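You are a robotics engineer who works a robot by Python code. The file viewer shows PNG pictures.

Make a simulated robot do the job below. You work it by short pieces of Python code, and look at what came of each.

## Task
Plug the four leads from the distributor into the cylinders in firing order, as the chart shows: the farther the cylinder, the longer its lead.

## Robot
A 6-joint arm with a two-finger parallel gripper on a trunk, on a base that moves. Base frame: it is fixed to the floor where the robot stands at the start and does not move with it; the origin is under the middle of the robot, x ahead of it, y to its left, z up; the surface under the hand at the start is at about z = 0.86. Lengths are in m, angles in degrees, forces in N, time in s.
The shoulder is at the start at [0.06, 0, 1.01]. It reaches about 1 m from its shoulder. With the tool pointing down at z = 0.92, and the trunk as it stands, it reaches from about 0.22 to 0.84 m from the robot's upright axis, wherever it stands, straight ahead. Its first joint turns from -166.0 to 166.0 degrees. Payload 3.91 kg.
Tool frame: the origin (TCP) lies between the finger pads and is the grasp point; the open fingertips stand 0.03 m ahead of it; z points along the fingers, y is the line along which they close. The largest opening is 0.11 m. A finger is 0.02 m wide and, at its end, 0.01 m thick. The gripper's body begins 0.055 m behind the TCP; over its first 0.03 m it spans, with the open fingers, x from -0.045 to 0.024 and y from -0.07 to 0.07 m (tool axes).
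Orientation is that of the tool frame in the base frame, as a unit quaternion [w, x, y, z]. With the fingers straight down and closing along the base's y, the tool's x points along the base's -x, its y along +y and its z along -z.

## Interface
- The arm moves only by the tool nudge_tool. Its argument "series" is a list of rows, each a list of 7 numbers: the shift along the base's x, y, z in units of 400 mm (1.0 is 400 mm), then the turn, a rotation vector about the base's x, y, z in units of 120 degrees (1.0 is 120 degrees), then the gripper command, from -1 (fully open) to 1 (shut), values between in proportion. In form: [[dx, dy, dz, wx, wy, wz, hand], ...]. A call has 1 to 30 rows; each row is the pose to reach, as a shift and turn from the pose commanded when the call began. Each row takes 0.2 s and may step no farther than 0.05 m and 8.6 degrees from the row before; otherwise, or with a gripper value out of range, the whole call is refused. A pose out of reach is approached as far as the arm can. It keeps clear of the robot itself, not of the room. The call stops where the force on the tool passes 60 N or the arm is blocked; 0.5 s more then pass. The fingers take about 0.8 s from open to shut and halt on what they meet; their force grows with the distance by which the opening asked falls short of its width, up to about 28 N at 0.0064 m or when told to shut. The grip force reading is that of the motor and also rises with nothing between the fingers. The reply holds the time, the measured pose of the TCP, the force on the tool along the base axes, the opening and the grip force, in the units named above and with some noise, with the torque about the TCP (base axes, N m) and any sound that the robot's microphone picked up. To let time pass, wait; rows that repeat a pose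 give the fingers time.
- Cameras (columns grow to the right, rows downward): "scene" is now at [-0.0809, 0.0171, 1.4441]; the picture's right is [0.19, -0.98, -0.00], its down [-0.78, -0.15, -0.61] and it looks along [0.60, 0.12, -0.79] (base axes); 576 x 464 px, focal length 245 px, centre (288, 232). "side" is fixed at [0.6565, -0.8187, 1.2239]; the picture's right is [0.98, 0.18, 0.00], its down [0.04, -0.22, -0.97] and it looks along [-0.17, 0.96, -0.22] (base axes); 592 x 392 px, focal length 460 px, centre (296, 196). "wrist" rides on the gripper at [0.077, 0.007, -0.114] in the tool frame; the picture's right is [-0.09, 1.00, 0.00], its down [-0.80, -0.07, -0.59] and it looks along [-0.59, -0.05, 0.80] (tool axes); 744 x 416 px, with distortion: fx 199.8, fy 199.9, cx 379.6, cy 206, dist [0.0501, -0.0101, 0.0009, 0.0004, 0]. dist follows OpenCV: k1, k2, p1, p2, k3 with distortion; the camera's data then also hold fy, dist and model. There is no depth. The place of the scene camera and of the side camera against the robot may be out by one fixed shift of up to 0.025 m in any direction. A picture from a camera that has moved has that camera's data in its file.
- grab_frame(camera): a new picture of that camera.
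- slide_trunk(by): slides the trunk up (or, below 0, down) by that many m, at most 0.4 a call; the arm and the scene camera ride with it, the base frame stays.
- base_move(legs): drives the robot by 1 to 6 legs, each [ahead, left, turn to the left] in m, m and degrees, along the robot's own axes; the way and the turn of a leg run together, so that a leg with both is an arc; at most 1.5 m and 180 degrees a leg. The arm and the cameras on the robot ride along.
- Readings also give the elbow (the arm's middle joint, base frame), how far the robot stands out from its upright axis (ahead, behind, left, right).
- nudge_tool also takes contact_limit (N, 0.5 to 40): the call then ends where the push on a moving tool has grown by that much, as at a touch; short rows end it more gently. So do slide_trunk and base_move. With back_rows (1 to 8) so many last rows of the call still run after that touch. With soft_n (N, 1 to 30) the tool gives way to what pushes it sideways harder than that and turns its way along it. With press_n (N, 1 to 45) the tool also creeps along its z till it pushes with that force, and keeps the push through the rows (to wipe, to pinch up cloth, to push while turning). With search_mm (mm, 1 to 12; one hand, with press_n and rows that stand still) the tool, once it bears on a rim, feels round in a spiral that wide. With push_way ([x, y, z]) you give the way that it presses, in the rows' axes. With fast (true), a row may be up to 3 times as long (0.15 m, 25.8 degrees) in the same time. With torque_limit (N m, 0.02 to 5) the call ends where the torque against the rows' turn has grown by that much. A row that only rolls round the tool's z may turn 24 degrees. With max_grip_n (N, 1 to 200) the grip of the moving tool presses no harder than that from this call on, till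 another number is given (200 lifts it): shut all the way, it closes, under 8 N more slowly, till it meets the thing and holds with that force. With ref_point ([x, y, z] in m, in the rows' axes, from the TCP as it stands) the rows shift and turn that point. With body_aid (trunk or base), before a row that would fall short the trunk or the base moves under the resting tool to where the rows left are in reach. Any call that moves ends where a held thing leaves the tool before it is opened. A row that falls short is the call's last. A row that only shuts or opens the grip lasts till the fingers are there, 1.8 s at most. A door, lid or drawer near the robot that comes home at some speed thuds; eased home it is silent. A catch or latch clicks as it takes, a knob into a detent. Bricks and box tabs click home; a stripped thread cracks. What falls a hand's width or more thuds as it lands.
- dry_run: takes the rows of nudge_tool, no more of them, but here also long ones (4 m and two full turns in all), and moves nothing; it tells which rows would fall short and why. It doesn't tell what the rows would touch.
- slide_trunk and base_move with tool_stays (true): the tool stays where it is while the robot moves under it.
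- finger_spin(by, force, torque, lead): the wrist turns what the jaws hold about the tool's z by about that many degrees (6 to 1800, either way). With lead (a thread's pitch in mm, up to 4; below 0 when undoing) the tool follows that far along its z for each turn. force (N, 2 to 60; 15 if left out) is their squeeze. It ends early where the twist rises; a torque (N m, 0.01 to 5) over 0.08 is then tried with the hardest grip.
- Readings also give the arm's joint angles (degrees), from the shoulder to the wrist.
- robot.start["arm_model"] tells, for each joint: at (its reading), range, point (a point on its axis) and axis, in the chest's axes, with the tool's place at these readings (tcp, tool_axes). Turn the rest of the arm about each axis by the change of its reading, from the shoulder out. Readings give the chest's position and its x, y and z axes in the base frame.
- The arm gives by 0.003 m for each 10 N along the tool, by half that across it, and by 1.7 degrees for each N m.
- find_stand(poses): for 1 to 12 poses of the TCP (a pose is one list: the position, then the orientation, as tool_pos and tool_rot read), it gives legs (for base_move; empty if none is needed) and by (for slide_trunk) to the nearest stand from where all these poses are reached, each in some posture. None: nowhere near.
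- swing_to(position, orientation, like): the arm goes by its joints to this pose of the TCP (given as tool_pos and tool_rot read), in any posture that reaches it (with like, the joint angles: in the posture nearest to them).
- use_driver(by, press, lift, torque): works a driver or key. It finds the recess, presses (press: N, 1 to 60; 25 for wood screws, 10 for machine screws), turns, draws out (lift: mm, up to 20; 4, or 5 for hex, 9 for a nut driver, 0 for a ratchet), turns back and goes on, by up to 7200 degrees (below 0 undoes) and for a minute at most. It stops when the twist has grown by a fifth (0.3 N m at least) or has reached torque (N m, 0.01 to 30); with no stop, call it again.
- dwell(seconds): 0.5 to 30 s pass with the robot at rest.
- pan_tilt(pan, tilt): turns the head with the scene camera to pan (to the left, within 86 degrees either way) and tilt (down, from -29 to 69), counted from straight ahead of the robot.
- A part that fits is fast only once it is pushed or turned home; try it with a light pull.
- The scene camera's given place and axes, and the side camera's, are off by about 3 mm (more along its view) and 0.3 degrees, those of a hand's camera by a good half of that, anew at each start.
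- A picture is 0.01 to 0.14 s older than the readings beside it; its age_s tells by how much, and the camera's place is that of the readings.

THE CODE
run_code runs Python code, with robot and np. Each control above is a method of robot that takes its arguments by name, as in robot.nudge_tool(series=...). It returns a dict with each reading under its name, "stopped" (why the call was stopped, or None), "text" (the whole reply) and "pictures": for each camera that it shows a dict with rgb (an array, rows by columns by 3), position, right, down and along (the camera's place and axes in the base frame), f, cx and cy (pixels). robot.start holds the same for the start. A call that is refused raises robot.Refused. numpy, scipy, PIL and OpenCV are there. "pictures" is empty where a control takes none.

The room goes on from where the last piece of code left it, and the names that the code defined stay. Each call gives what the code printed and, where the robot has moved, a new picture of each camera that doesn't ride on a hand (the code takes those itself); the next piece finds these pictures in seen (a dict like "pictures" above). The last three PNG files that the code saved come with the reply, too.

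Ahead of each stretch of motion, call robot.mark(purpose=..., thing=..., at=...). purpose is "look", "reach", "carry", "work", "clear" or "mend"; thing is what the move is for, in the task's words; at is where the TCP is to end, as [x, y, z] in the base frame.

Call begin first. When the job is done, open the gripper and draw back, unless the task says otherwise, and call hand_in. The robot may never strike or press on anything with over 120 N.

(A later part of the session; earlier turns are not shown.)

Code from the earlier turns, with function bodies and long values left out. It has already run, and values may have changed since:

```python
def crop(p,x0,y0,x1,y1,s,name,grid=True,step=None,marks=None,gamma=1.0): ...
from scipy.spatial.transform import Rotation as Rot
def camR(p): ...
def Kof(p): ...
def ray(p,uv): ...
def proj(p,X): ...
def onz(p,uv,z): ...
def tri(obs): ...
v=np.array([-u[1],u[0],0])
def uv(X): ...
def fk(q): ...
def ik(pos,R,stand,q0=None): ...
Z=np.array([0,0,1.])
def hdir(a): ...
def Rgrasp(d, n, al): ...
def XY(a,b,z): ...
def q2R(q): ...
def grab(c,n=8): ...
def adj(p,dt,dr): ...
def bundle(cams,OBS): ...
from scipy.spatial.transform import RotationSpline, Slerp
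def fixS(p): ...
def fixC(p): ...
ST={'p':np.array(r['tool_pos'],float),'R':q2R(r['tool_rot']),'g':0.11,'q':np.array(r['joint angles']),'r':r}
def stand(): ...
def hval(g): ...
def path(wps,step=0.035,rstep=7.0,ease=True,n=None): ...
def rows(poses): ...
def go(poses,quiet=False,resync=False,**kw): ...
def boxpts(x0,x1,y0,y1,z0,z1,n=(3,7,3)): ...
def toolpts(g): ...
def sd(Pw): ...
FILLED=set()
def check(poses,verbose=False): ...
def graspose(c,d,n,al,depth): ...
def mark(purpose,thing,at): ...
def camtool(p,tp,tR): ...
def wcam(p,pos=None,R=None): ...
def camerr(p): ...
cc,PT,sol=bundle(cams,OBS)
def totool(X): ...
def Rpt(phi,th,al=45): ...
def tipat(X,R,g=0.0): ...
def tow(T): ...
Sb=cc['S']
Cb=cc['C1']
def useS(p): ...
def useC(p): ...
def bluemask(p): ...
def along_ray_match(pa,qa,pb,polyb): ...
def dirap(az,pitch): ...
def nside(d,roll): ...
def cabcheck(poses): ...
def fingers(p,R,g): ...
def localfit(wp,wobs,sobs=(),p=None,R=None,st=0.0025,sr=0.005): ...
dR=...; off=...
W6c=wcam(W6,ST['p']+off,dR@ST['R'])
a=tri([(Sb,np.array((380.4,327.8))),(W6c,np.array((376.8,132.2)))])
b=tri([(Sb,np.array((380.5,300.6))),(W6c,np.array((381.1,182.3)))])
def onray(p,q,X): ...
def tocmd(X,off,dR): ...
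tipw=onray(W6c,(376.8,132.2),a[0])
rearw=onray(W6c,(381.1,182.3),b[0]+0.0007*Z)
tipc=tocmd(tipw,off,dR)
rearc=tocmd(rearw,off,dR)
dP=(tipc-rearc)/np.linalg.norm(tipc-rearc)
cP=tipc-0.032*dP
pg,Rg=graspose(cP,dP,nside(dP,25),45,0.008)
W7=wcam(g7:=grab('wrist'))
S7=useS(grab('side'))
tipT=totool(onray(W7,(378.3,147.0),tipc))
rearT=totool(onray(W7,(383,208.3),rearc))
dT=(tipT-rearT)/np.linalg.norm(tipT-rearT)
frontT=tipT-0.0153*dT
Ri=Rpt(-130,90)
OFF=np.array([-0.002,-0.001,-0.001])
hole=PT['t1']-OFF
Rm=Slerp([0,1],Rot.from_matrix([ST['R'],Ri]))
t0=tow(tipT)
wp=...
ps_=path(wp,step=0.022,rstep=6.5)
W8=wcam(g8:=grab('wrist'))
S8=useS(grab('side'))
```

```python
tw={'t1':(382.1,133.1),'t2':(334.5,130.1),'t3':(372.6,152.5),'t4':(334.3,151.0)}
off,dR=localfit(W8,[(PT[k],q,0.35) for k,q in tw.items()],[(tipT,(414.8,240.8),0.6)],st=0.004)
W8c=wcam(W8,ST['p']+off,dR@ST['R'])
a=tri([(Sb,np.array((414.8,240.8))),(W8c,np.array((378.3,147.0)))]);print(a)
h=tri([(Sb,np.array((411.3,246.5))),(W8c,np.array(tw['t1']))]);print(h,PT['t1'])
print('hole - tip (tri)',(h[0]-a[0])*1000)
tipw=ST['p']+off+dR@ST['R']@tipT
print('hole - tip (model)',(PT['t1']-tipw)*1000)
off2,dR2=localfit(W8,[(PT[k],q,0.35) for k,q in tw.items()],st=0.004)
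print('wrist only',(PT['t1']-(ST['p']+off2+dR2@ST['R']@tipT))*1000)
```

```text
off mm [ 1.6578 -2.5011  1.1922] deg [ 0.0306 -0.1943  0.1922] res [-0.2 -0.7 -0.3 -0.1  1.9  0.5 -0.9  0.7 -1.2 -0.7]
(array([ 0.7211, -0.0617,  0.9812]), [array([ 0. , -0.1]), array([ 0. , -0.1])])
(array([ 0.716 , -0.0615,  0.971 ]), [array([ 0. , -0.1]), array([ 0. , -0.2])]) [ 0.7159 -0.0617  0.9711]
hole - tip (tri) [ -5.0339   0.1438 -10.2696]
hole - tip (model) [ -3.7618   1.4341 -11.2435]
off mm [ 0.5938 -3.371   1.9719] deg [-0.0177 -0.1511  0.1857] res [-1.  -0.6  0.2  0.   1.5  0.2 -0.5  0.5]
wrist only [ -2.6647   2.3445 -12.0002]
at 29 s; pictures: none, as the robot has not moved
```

```python
pa=ST['p'].copy();cor=np.array([-0.0046,0.0005,0])
ps_=[(pa+0.6*cor-0.002*Z,Ri,0.0)]+[(pa+cor-dz*Z,Ri,0.0) for dz in [0.005,0.008,0.012,0.016,0.02,0.024,0.027,0.030,0.0325]]
mark('work','longest lead into tower 1',pa+cor-0.0255*Z)
r=go(ps_,contact_limit=17)
print('went',(np.array(r['tool_pos'])-pa)*1000)
W9=wcam(g9:=grab('wrist'));print('cam err',camerr(g9)*1000);S9=useS(grab('side'))
crop(W9,310,120,440,230,9,'a.png',gamma=0.7,marks=list(proj(W9,[tow(tipT),tow(frontT),tow(rearT)])))
crop(S9,385,205,460,275,12,'b.png',gamma=0.7)
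```

```text
time: 32.2 | tool_pos: [0.7005, -0.0765, 1.0033] | tool_rot: [0.348, -0.39, 0.838, 0.158] | contact_force: [0.6, -0.1, -2.9] | ft_torque: [-0.06, 0.02, 0.0] | finger_gap: 0.0159 | gripper_force: 28.0 | joint angles: [16.1, 28.9, 0.0, 89.9, 50.4, 32.5, -73.2] |  | , tilt: [11.1, 52.4] | stopped in row 10: the force on the tool changed by as much as was asked; the commanded pose now lies on the row's line, as far along as the tool got
stopped: stopped in row 10: the force on the tool changed by as much as was asked; the commanded pose now lies on the row's line, as far along as the tool got err mm [-0.3 -0.4  8.4] deg [-0.3  -0.24 -0.24]
went [ -4.8694   0.0527 -24.1162]
cam err [-1.9245 -1.0395 -0.663 ]
at 32 s; pictures: scene, side, a.png, b.png
```

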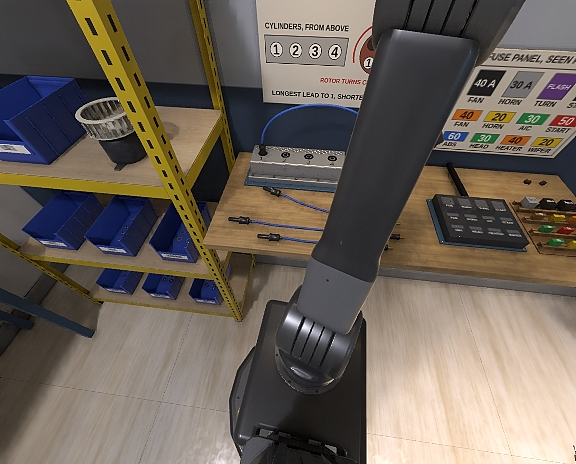

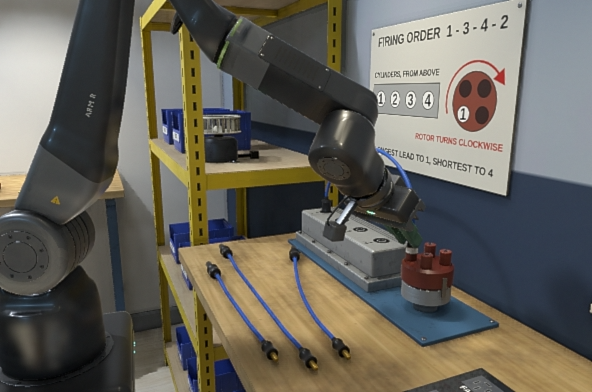

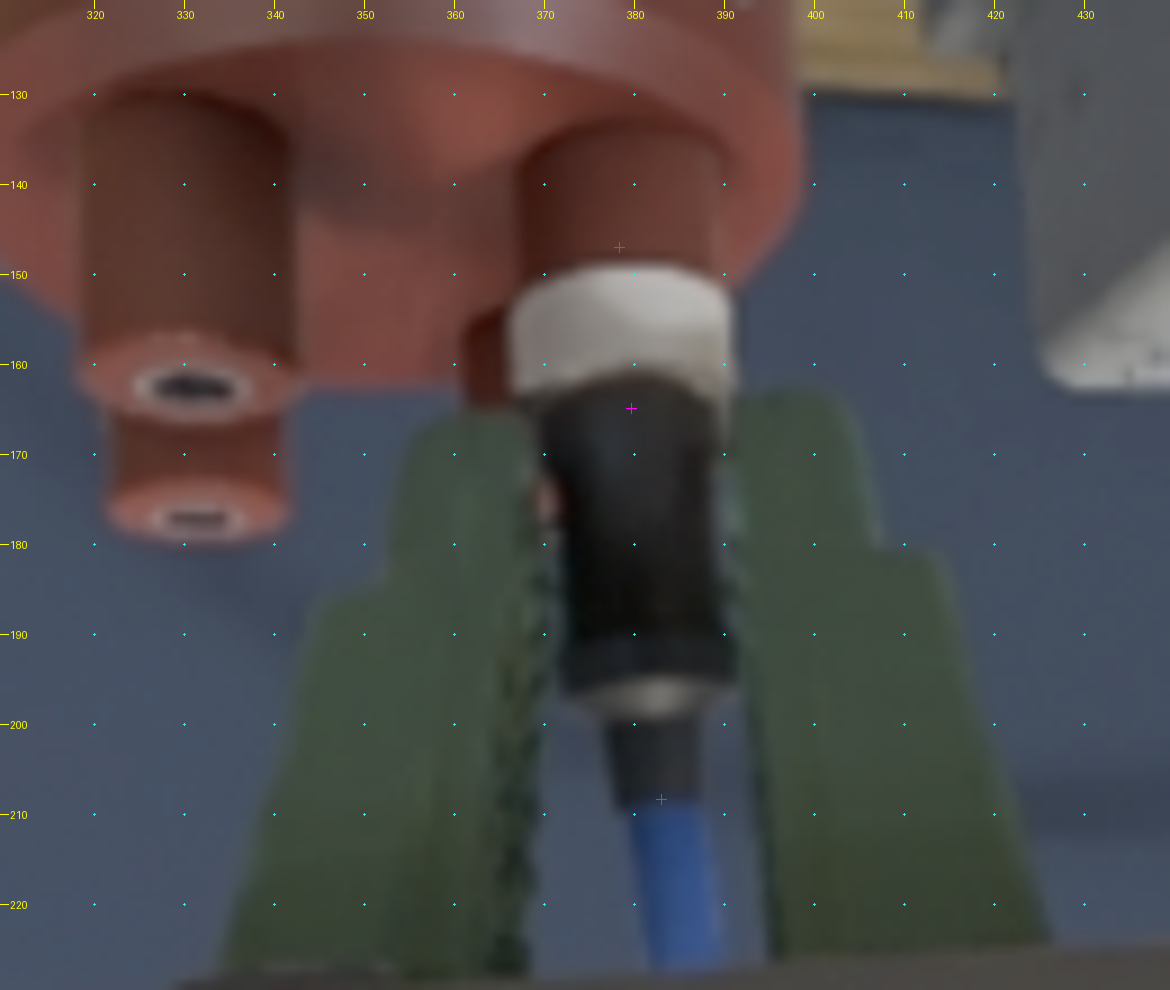

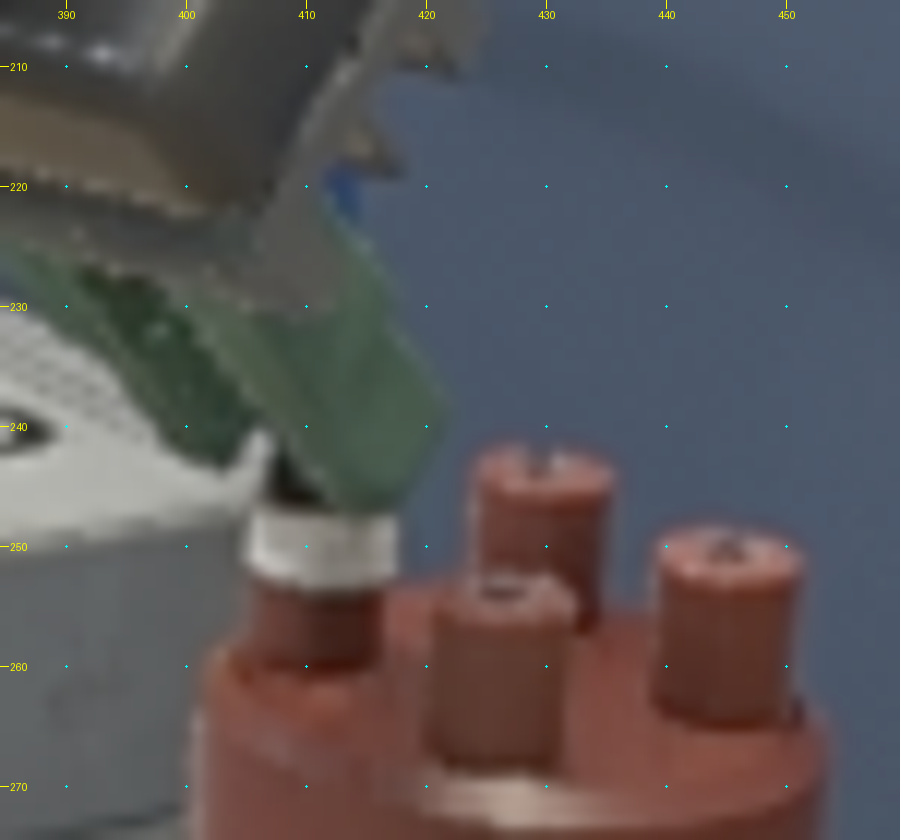

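```python
print(r['text']);print(r.keys())
off,dR=localfit(W9,[(PT['t2'],(331,162.5),0.35),(PT['t4'],(331.3,177.1),0.35)],st=0.003)
print('front - tower top mm',(ST['p']+off+dR@ST['R']@frontT-PT['t1'])*1000)
crop(W9,355,140,405,185,22,'a.png',gamma=0.6)
```

```text
time: 32.2
tool_pos: [0.7005, -0.0765, 1.0033]
tool_rot: [0.348, -0.39, 0.838, 0.158]
contact_force: [0.6, -0.1, -2.9]
ft_torque: [-0.06, 0.02, 0.0]
finger_gap: 0.0159
gripper_force: 28.0
joint angles: [16.1, 28.9, 0.0, 89.9, 50.4, 32.5, -73.2]
elbow: [0.3355, -0.2071, 1.4093]
joints allow a turn about the tool's z of: [240.0, -100.0]
trunk travel left (down, up): [-0.425, 0.115]
robot x, y, heading: [0.1234, -0.2779, 29.5]
stands out: [0.633, 0.28, 0.28, 0.28]
chest position: [0.1235, -0.2753, 1.0107]
chest axes: [[0.8699, 0.4932, -0.0013], [-0.4932, 0.8699, 0.0006], [0.0014, 0.0001, 1.0]]
head pan, tilt: [11.1, 52.4]
stopped in row 10: the force on the tool changed by as much as was asked; the commanded pose now lies on the row's line, as far along as the tool got
dict_keys(['stopped', 'text', 'time', 'tool_pos', 'tool_rot', 'contact_force', 'ft_torque', 'finger_gap', 'gripper_force', 'joint angles', 'elbow', "joints allow a turn about the tool's z of", 'trunk travel left (down, up)', 'robot x, y, heading', 'stands out', 'chest position', 'chest axes', 'head pan, tilt', 'stopped in row 10', 'pictures'])
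off mm [ 0.6547 -2.4315  1.1391] deg [ 0.0363 -0.089  -0.0046] res [-0.1 -0.5  0.   0.6]
front - tower top mm [-2.2956 -1.2226  2.3512]
at 32 s; pictures: a.png
```

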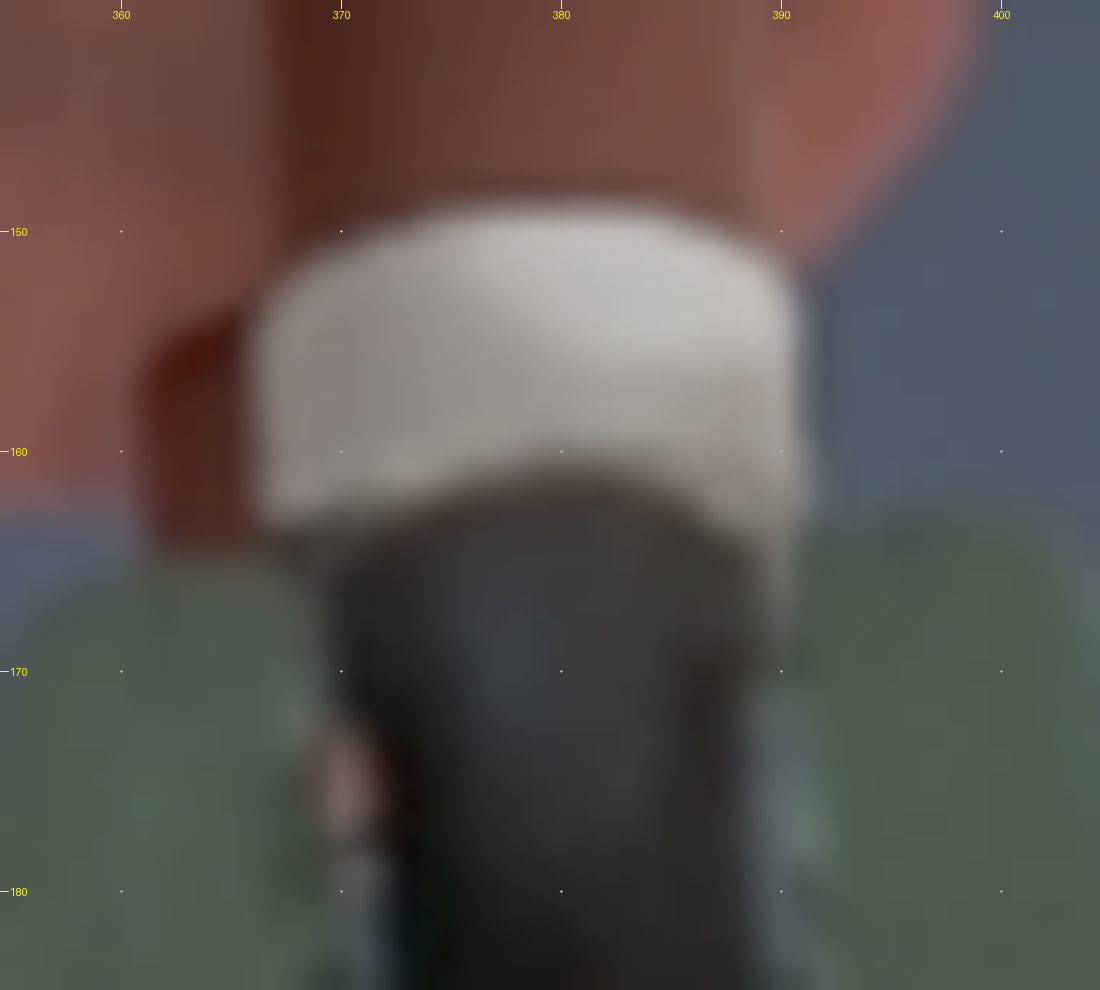

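```python
p1=ST['p'].copy()
r=go([(p1-dz*Z,Ri,0.0) for dz in [0.003,0.006,0.008,0.010,0.010]],contact_limit=28)
print(r['text'].split('head pan')[-1])
W9=wcam(g9:=grab('wrist'));print('cam err',camerr(g9)*1000)
crop(W9,310,120,440,230,9,'a.png',gamma=0.7)
```

```text
time: 33.4 | tool_pos: [0.6999, -0.0764, 1.0025] | tool_rot: [0.353, -0.391, 0.834, 0.164] | contact_force: [1.9, 0.3, 14.9] | ft_torque: [0.18, -0.21, -0.04] | finger_gap: 0.0159 | gripper_force: 28.3 | joint angles: [16.8, 29.5, 0.0, 89.8, 53.0, 32.9, -76.3] |  | , tilt: [11.1, 52.4] | heard: snap
stopped: None err mm [-0.6  0.1  9.2] deg [ 0.53 -0.63  0.18]
, tilt: [11.1, 52.4]
heard: snap
cam err [-0.5245 -1.4395  6.537 ]
at 33 s; pictures: scene, side, a.png
```

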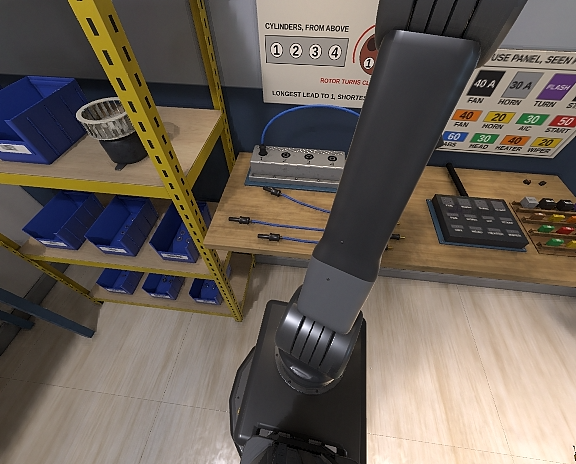

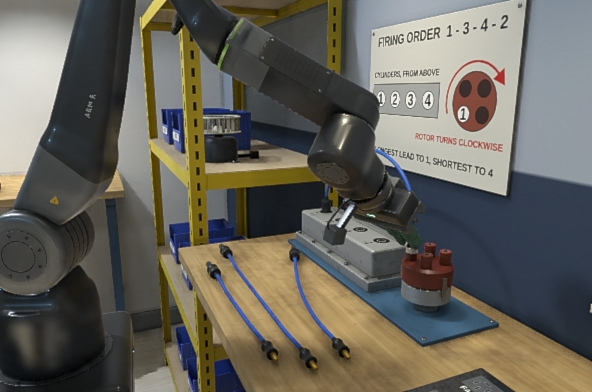

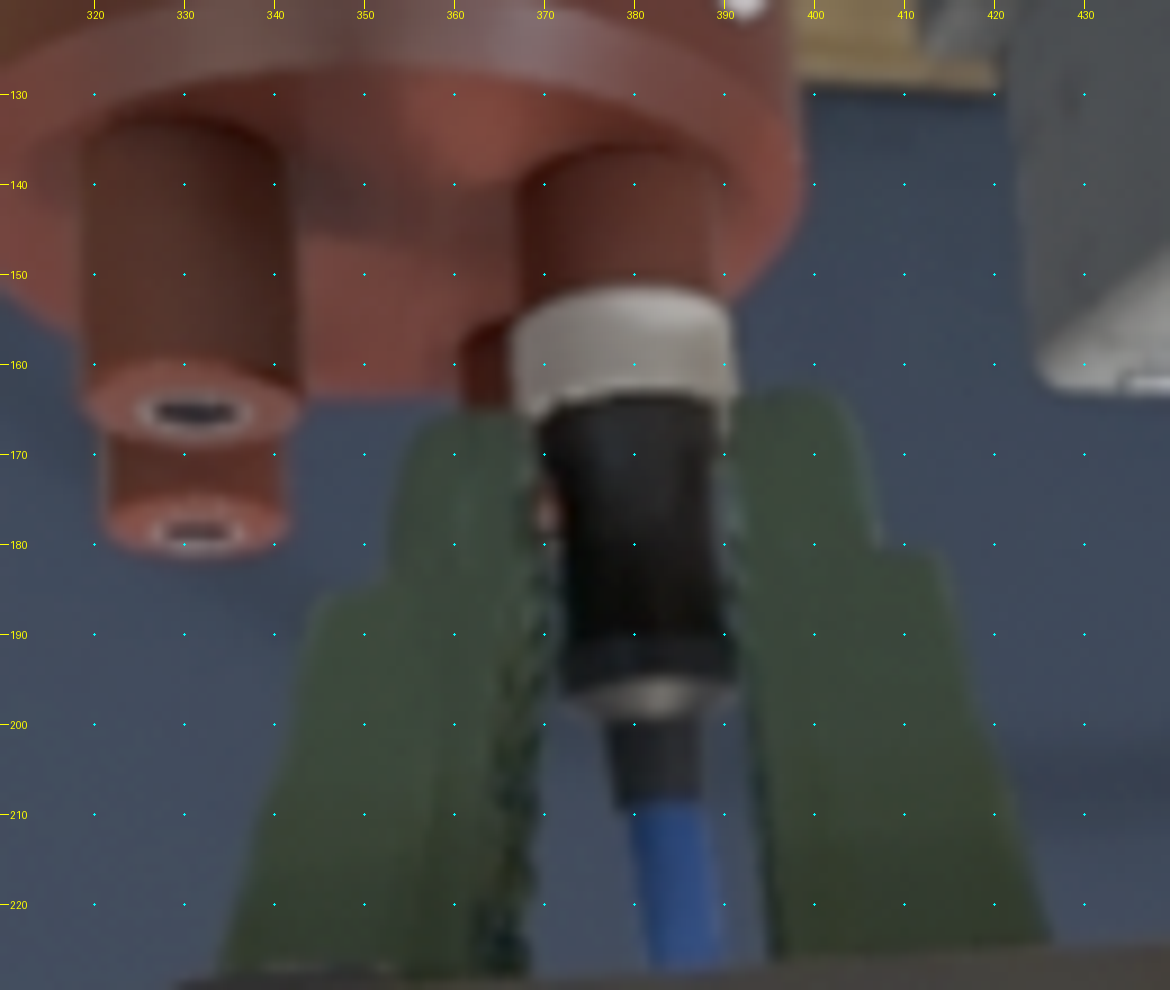

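```python
p1=ST['p'].copy()
mark('work','longest lead in tower 1, light pull',p1+0.008*Z)
r=go([(p1+dz*Z,Ri,0.0) for dz in [0.005,0.009,0.009,0.009]])
FILLED.add('t1')
S9=useS(grab('side'));C9=useC(grab('scene'));W9=wcam(grab('wrist'))
crop(S9,280,110,470,330,6,'a.png',gamma=0.8)
crop(C9,230,70,400,250,7,'b.png',gamma=0.8)
crop(W9,0,0,744,416,2,'c.png',step=50)
```

```text
time: 34.2 | tool_pos: [0.7004, -0.0759, 1.0029] | tool_rot: [0.346, -0.392, 0.837, 0.161] | contact_force: [3.0, -2.4, -4.0] | mean force: [2.29, -1.63, -3.52] | ft_torque: [-0.12, -0.05, -0.04] | finger_gap: 0.0159 | gripper_force: 27.8 | joint angles: [16.3, 29.2, 0.0, 89.7, 50.6, 33.1, -73.6] |  | , tilt: [11.1, 52.4]
stopped: None err mm [-0.1  0.6  0.6] deg [-0.16  0.01  0.15]
at 34 s; pictures: scene, side, a.png, b.png, c.png
```

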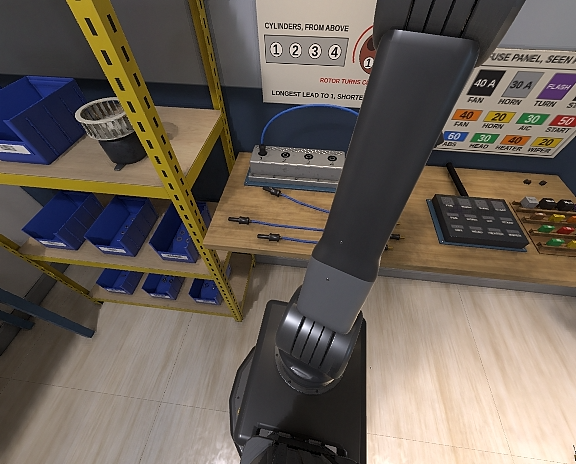

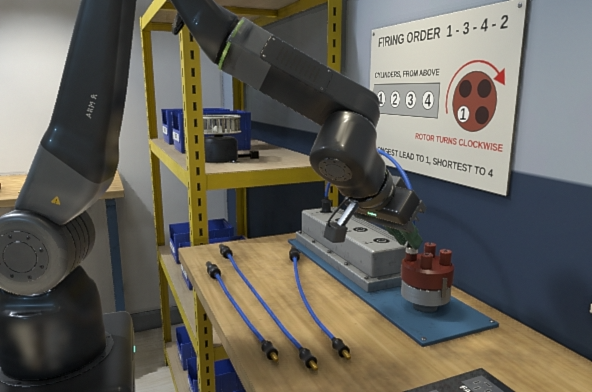

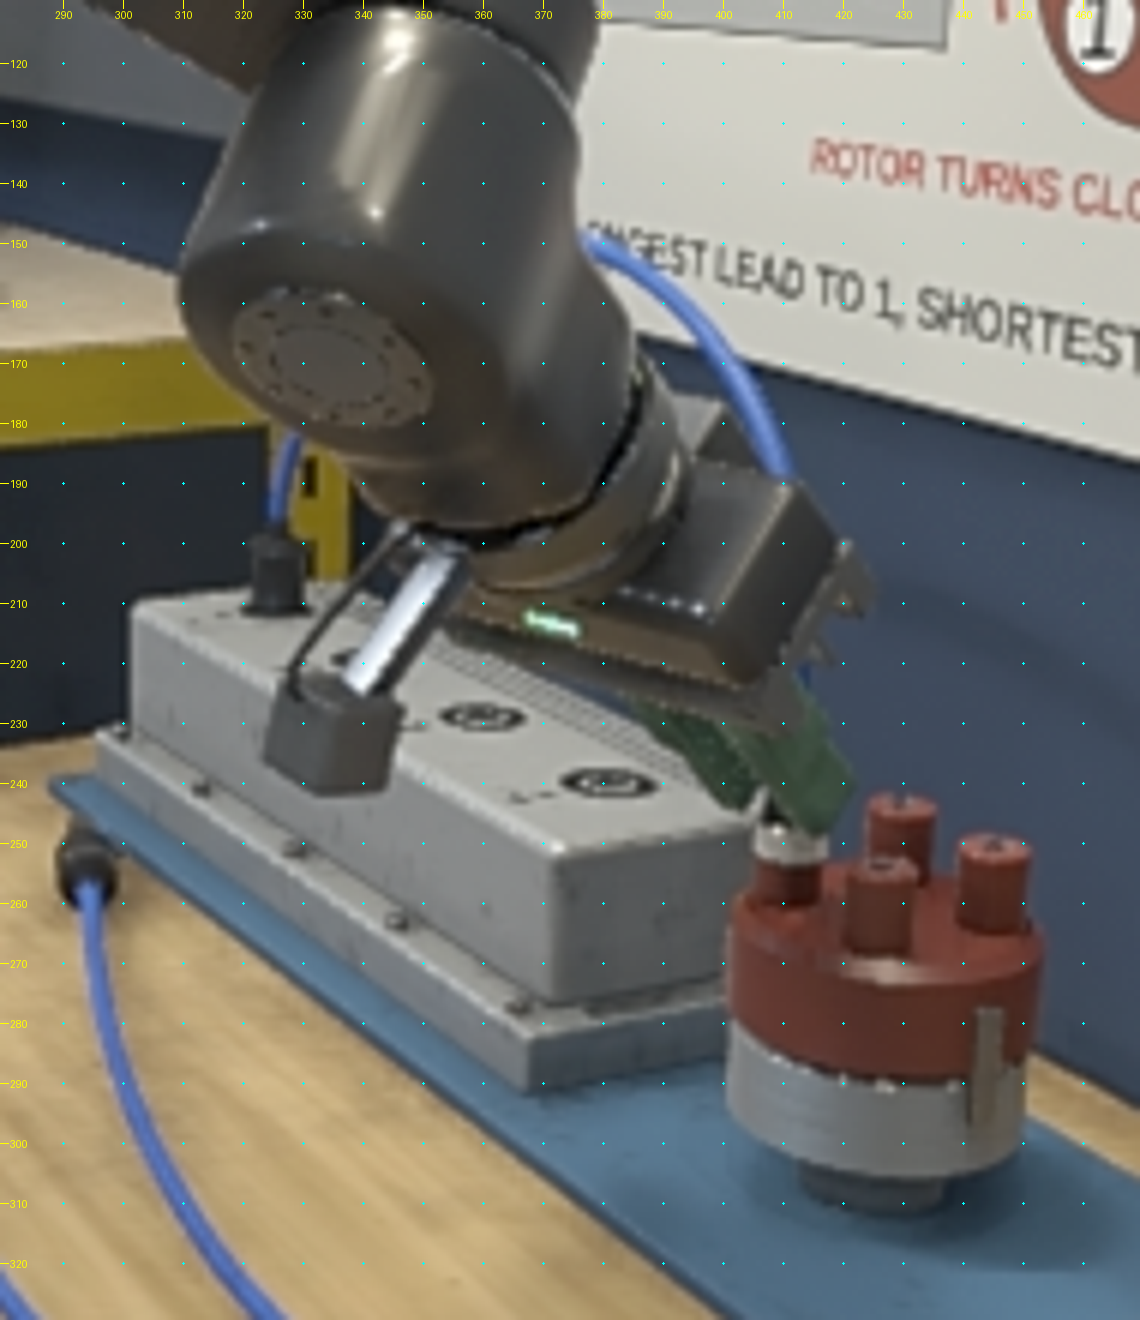

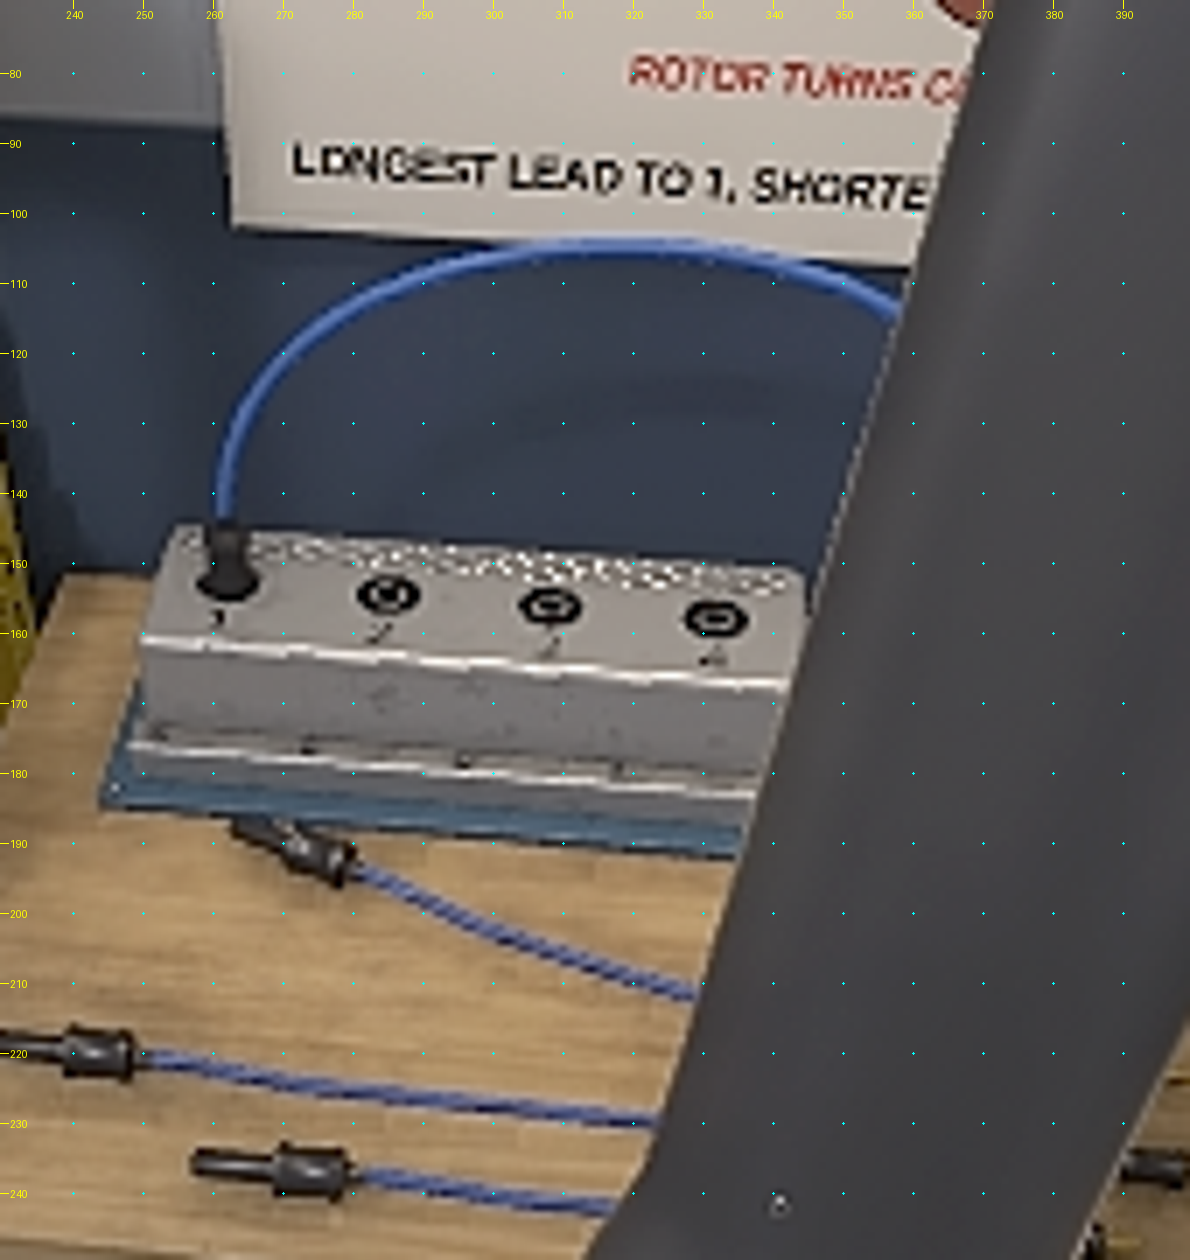

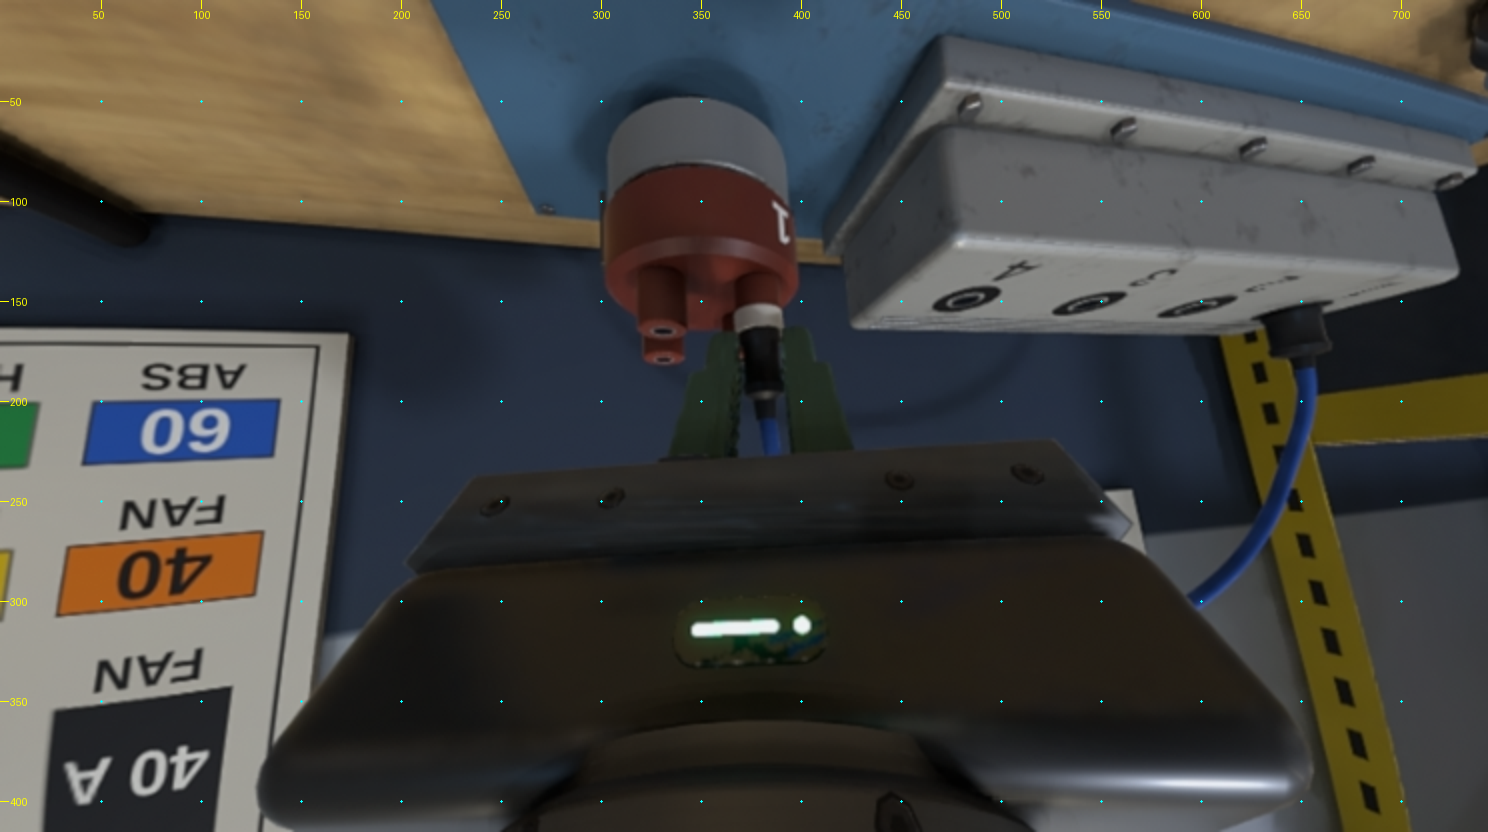

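```python
def arch(a,b,h,n=15):
    t=np.linspace(0,np.pi,n);s=(1-np.cos(t))/2
    return a[None]*(1-s)[:,None]+b[None]*s[:,None]+np.outer(h*np.sin(t),Z)
CAB={'D':arch(PT['c1']+0.04*Z,PT['t1']+0.036*Z,0.125)}
print(np.round(proj(Cb,CAB['D'])))
W0b=cc['W0'];W1b=cc['W1']
tC=tri([(W0b,np.array((536.5,98.2))),(W1b,np.array((549.3,130))),(cc['C0'],np.array((272.8,200)))]);rC=tri([(W0b,np.array((492,113))),(W1b,np.array((514.5,123))),(cc['C0'],np.array((294.7,199.3)))])
print(tC,rC)
tC=(onz(W0b,(536.5,98.2),0.871)+onz(W1b,(549.3,130),0.871))/2;rC=(onz(W0b,(492,113),0.871)+onz(W1b,(514.5,123),0.871))/2
dC=(tC-rC)/np.linalg.norm(tC-rC);azC=np.degrees(np.arctan2(dC[1],dC[0]));print(uv(tC),uv(rC),azC,np.linalg.norm(tC-rC))
cC=tC-0.054*dC
pg,Rg=graspose(cC,dC,Z,45,0.009);check([(pg,Rg,0.036)])
pre=pg+0.035*Z-0.02*dC
p1=ST['p']
ps_=path([(p1-0.04*Ri[:,2],Ri,0.036),(XY(0.36,0.45,1.02),Rpt(190,58),0.036),(XY(0.25,0.43,0.975),Rpt(135,20),0.036),(pre,Rg,0.036)],step=0.035,rstep=7.5)
ps_=[(p,R,0.036) for p,R,g in ps_]
check(ps_,True);cabcheck(ps_)
```

```text
[[261. 142.]
 [262. 134.]
 [265. 127.]
 [272. 119.]
 [281. 113.]
 [292. 108.]
 [305. 105.]
 [319. 104.]
 [334. 105.]
 [347. 109.]
 [358. 115.]
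 [367. 122.]
 [372. 130.]
 [374. 139.]
 [373. 147.]]
(array([0.4682, 0.1837, 0.8702]), [array([-0.5, -0.1]), array([-0. , -0.2]), array([-0.2, -0.3])]) (array([0.4852, 0.1134, 0.8694]), [array([ 0. , -0.1]), array([-0.2, -0.1]), array([-0.1, -0.1])])
[0.106  0.4918 0.871 ] [0.1745 0.4664 0.871 ] 103.21707969455805 0.07301835427054339
1 rows; q end [-7. 40. 97. 67. 45. 63.] min|J5| 45.0 max step [ 24.  11.   7.  16.  12. 137.]
[(('finger', 'table'), 1, 0), (('finger', 'plate'), 2, 0), (('body', 'block'), 6, 0), (('finger', 'flange'), 14, 0), (('body', 'flange'), 21, 0), (('finger', 'block'), 28, 0), (('body', 'table'), 36, 0)]
0 [0.4541 0.5337 1.0113] [ 17.  28.  90.  50.  34. -73.] 0.036
1 [0.459  0.5164 1.0299] [ 18.  25.  91.  48.  36. -72.] 0.036
2 [0.4485 0.4914 1.0297] [ 15.  21.  96.  40.  33. -59.] 0.036
3 [0.4347 0.4803 1.0285] [ 10.  19.  99.  26.  30. -39.] 0.036
4 [0.4207 0.4723 1.0272] [  5.  18. 102.  11.  29. -18.] 0.036
5 [0.4064 0.4657 1.0258] [  1.  18. 103.   0.  32.   0.] 0.036
6 [0.3918 0.46   1.0243] [ -3.  18. 103.  -6.  37.  14.] 0.036
7 [0.3768 0.455  1.0225] [ -6.  19. 101.  -9.  43.  24.] 0.036
8 [0.3617 0.4505 1.0203] [ -8.  20. 100.  -8.  49.  31.] 0.036
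9 [0.3474 0.4465 1.0174] [-9. 21. 98. -5. 54. 37.] 0.036
10 [0.3346 0.4431 1.014 ] [-9. 22. 96. -2. 58. 41.] 0.036
11 [0.3225 0.44   1.01  ] [-10.  23.  94.   2.  61.  46.] 0.036
12 [0.311  0.4374 1.0056] [-9. 24. 93.  5. 64. 50.] 0.036
13 [0.2996 0.4351 1.0008] [-9. 25. 92.  9. 66. 54.] 0.036
14 [0.2882 0.4331 0.9954] [-9. 26. 91. 14. 67. 58.] 0.036
15 [0.2765 0.4315 0.9895] [-8. 27. 91. 18. 68. 62.] 0.036
16 [0.2641 0.4304 0.9828] [-8. 28. 91. 22. 67. 66.] 0.036
17 [0.2504 0.43   0.9752] [-7. 29. 91. 27. 66. 69.] 0.036
18 [0.2365 0.4321 0.9665] [-7. 30. 92. 32. 64. 72.] 0.036
19 [0.2239 0.4372 0.9569] [-7. 31. 93. 38. 60. 73.] 0.036
20 [0.2121 0.4441 0.947 ] [-6. 32. 95. 45. 57. 73.] 0.036
21 [0.2008 0.452  0.9368] [-6. 33. 96. 52. 52. 71.] 0.036
22 [0.1925 0.4582 0.929 ] [-5. 34. 97. 59. 49. 69.] 0.036
23 [0.1886 0.4612 0.9253] [-5. 35. 97. 62. 48. 68.] 0.036
24 rows; q end [-5. 35. 97. 62. 48. 68.] min|J5| 29.0 max step [ 5.  4.  5. 14.  6. 21.]
[(('finger', 't1'), 6, 0), (('finger', 't2'), 11, 0), (('body', 'block'), 25, 23), (('finger', 'flange'), 26, 23), (('finger', 'plate'), 32, 23), (('finger', 'dist'), 32, 0), (('finger', 't4'), 35, 0), (('finger', 'block'), 35, 23), (('finger', 'table'), 36, 23), (('finger', 't3'), 38, 0)]
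D {'finger': [16, 22, 39, 51, 62, 74, 87, 102, 110, 110, 110, 110, 112, 115, 119, 124, 131, 135, 140, 144, 149, 140, 134, 132], 'body': [43, 66, 81, 81, 81, 79, 77, 77, 77, 75, 69, 62, 56, 53, 52, 56, 64, 69, 74, 80, 89, 100, 110, 115], 'cam': [148, 167, 188, 195, 199, 200, 197, 192, 186, 178, 170, 162, 153, 144, 134, 126, 118, 111, 106, 102, 96, 91, 89, 88]}
at 34 s; pictures: none, as the robot has not moved
```

```python
mark('clear','longest lead, distributor end',ST['p'])
go([(ST['p'],Ri,0.033)],quiet=True)
ps_=[(p,R,0.033) for p,R,g in ps_]
mark('reach','third-longest lead, cylinder end',pg)
go(ps_)
W10=wcam(g10:=grab('wrist'));print('cam err',camerr(g10)*1000);S10=useS(grab('side'))
crop(W10,0,0,744,416,2,'a.png',step=50,marks=list(proj(W10,[PT[k] for k in ['c2','c3','b1','b2','ps0']])))
crop(W10,330,110,470,235,9,'b.png',gamma=0.6,marks=list(proj(W10,[tC,cC,rC])))
```

```text
stopped: None err mm [ 0.6  0.2 -0.2] deg [-0.42  0.05  0.04]
time: 40.9 | tool_pos: [0.4891, 0.0981, 0.9264] | tool_rot: [-0.299, 0.573, 0.725, 0.238] | contact_force: [-0.2, 0.2, 0.7] | ft_torque: [-0.04, 0.03, 0.01] | finger_gap: 0.0332 | gripper_force: 0.1 | joint angles: [-5.3, 34.6, 0.0, 97.3, 61.9, 48.1, 68.0] |  | , tilt: [11.1, 52.4]
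stopped: None err mm [0.6 0.2 1.1] deg [-0.03 -0.15  0.08]
cam err [-2.4365  0.1346  0.9583]
at 41 s; pictures: scene, side, a.png, b.png
```

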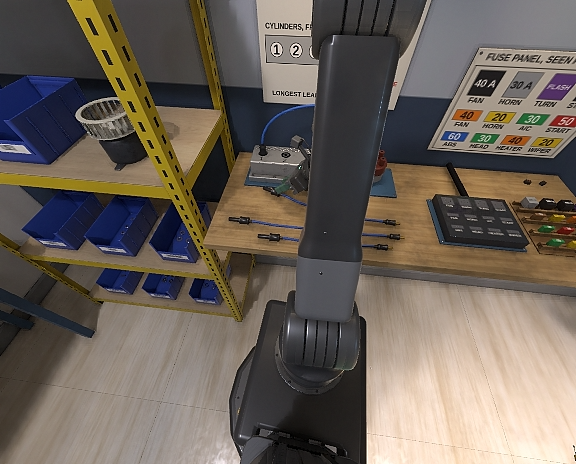

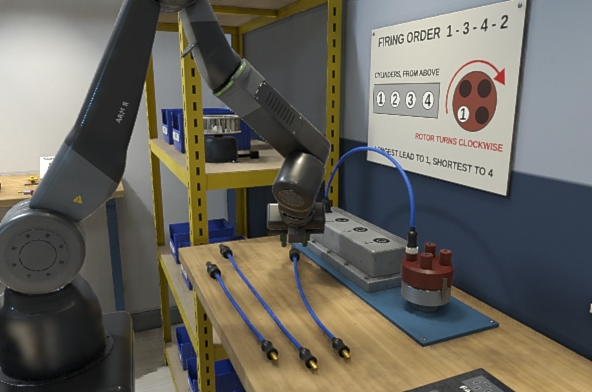

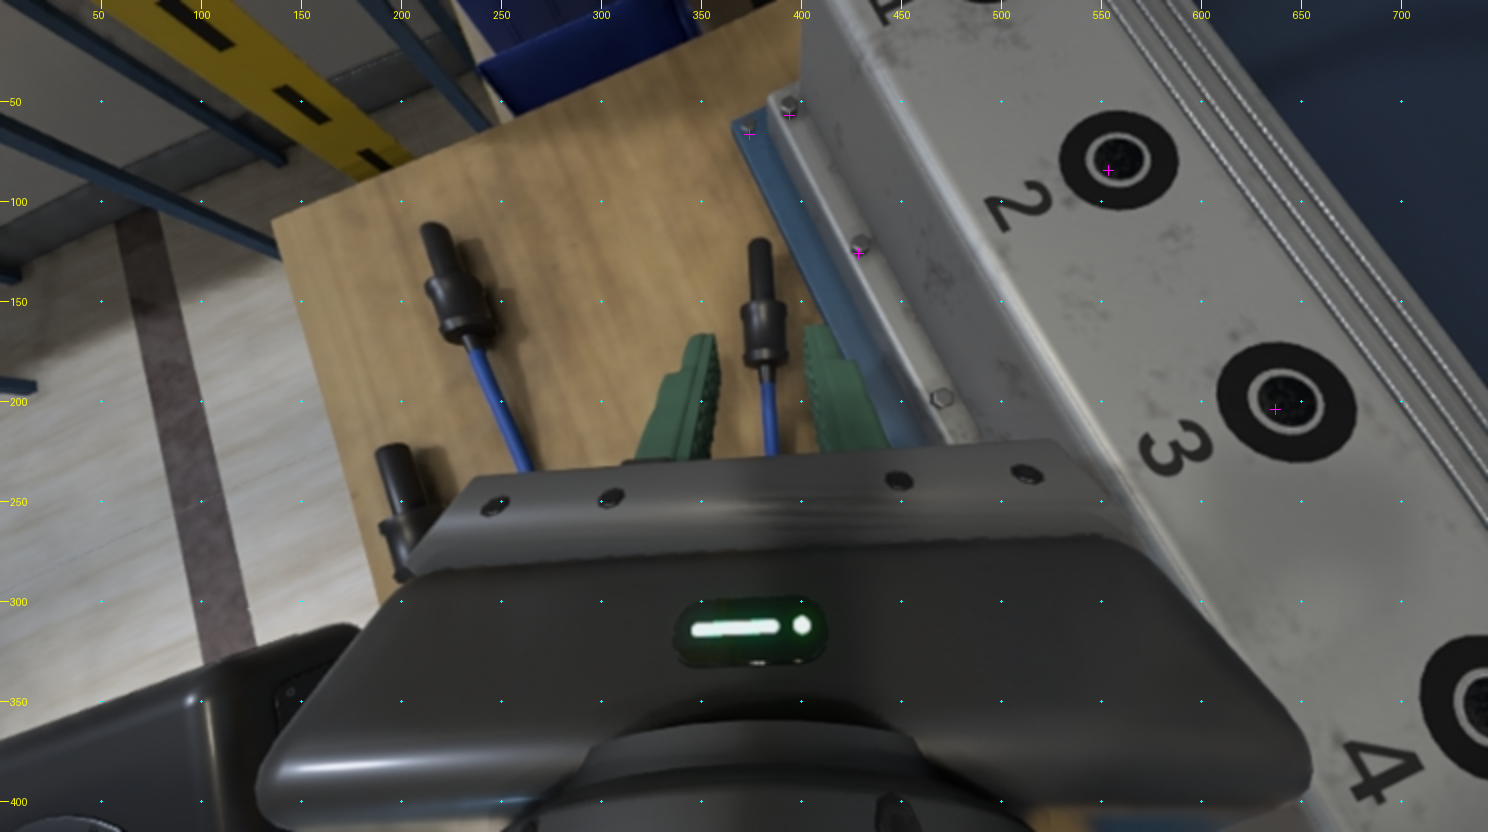

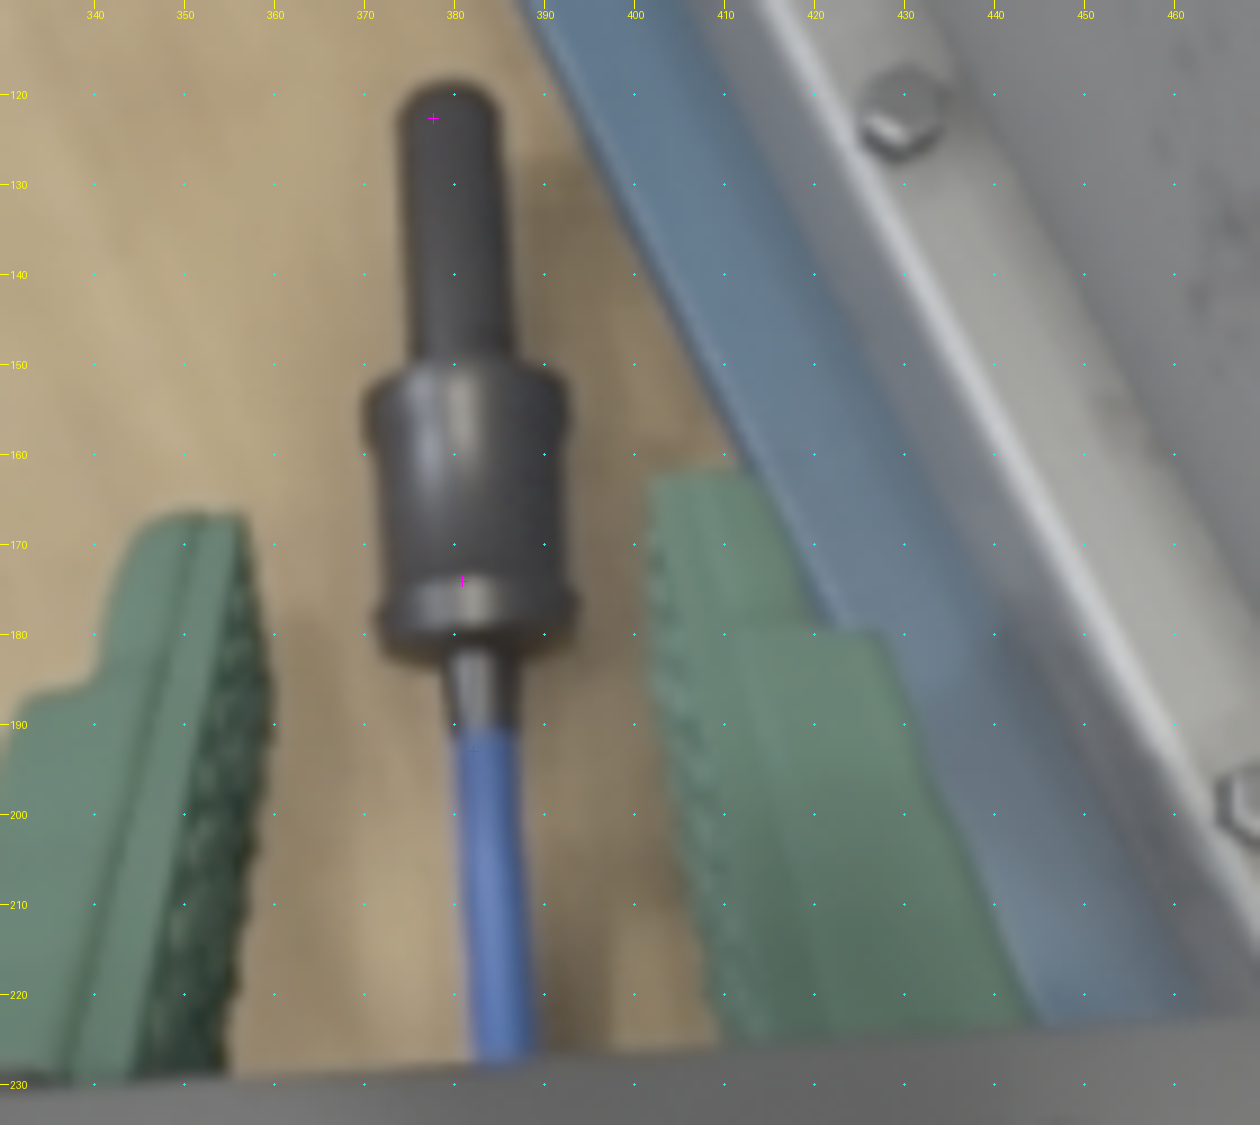

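```python
off,dR=localfit(W10,[(PT['c2'],(558.8,79.6),0.6),(PT['c3'],(643.0,200.2),0.8),(PT['b1'],(394.3,52.5),0.7),(PT['b2'],(430,121.7),0.7),(PT['ps0'],(373.7,62.5),0.8)])
Wc=wcam(W10,ST['p']+off,dR@ST['R'])
def bootgrasp(Wc,qt,qr,off,dR,z=0.8702):
    t=tocmd(onz(Wc,qt,z),off,dR);r_=tocmd(onz(Wc,qr,z),off,dR);d=t-r_;L=np.linalg.norm(d);d[2]=0;d/=np.linalg.norm(d)
    c=t-0.0545*d;print('len',L,'az',np.degrees(np.arctan2(d[1],d[0])),'c',uv(c))
    return graspose(c,d,Z,45,0.009)+(t,r_)
pg,Rg,tC,rC=bootgrasp(Wc,(379.3,118.5),(383.4,190.6),off,dR)
ps_=path([(pg,Rg,0.033)],step=0.016)
check([(p+off,R,g) for p,R,g in ps_])
print('plate edge',uv(onz(Wc,(387.5,112),0.8645)),uv(onz(Wc,(413,161),0.8645)))
```

```text
off mm [-0.4928 -1.7077 -2.476 ] deg [-0.2196 -0.2871 -0.0491] res [-0.6 -1.2 -0.   0.6  0.4  0.  -0.   1.2  0.8  0.4]
len 0.07414486700925971 az 102.75913068169649 c [0.1548 0.4754 0.8731]
5 rows; q end [-7. 40. 96. 67. 45. 64.] min|J5| 45.0 max step [1. 2. 0. 1. 1. 1.]
[(('finger', 'table'), 1, 4), (('finger', 'plate'), 2, 4), (('body', 'block'), 5, 4), (('finger', 'flange'), 14, 4), (('body', 'flange'), 20, 4), (('finger', 'block'), 28, 4), (('body', 'table'), 36, 4), (('body', 'plate'), 40, 4)]
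plate edge [0.0992 0.5053 0.8645] [0.1582 0.5067 0.8645]
at 41 s; pictures: none, as the robot has not moved
```

```python
pg=pg-0.001*Z
ps_=path([(pg,Rg,0.033)],step=0.016)
mark('reach','third-longest lead, cylinder end',pg)
go(ps_+[(pg,Rg,0.033),(pg,Rg,0.0)])
W11=wcam(g11:=grab('wrist'));print('cam err',camerr(g11)*1000)
crop(W11,330,100,450,235,9,'b.png',gamma=0.6,marks=list(proj(W11,[tC,rC])))
```

```text
time: 42.8 | tool_pos: [0.4845, 0.12, 0.8922] | tool_rot: [-0.299, 0.576, 0.723, 0.237] | contact_force: [-0.7, 0.3, 0.4] | mean force: [-0.3, -0.1, 0.31] | ft_torque: [-0.03, -0.01, 0.0] | finger_gap: 0.021 | gripper_force: 27.9 | joint angles: [-7.5, 39.6, 0.0, 96.3, 66.1, 44.7, 64.4] |  | , tilt: [11.1, 52.4]
stopped: None err mm [-0.3 -0.2  0.8] deg [-0.16  0.07  0.19]
cam err [-0.5338  0.0471  2.0469]
at 43 s; pictures: scene, side, b.png
```

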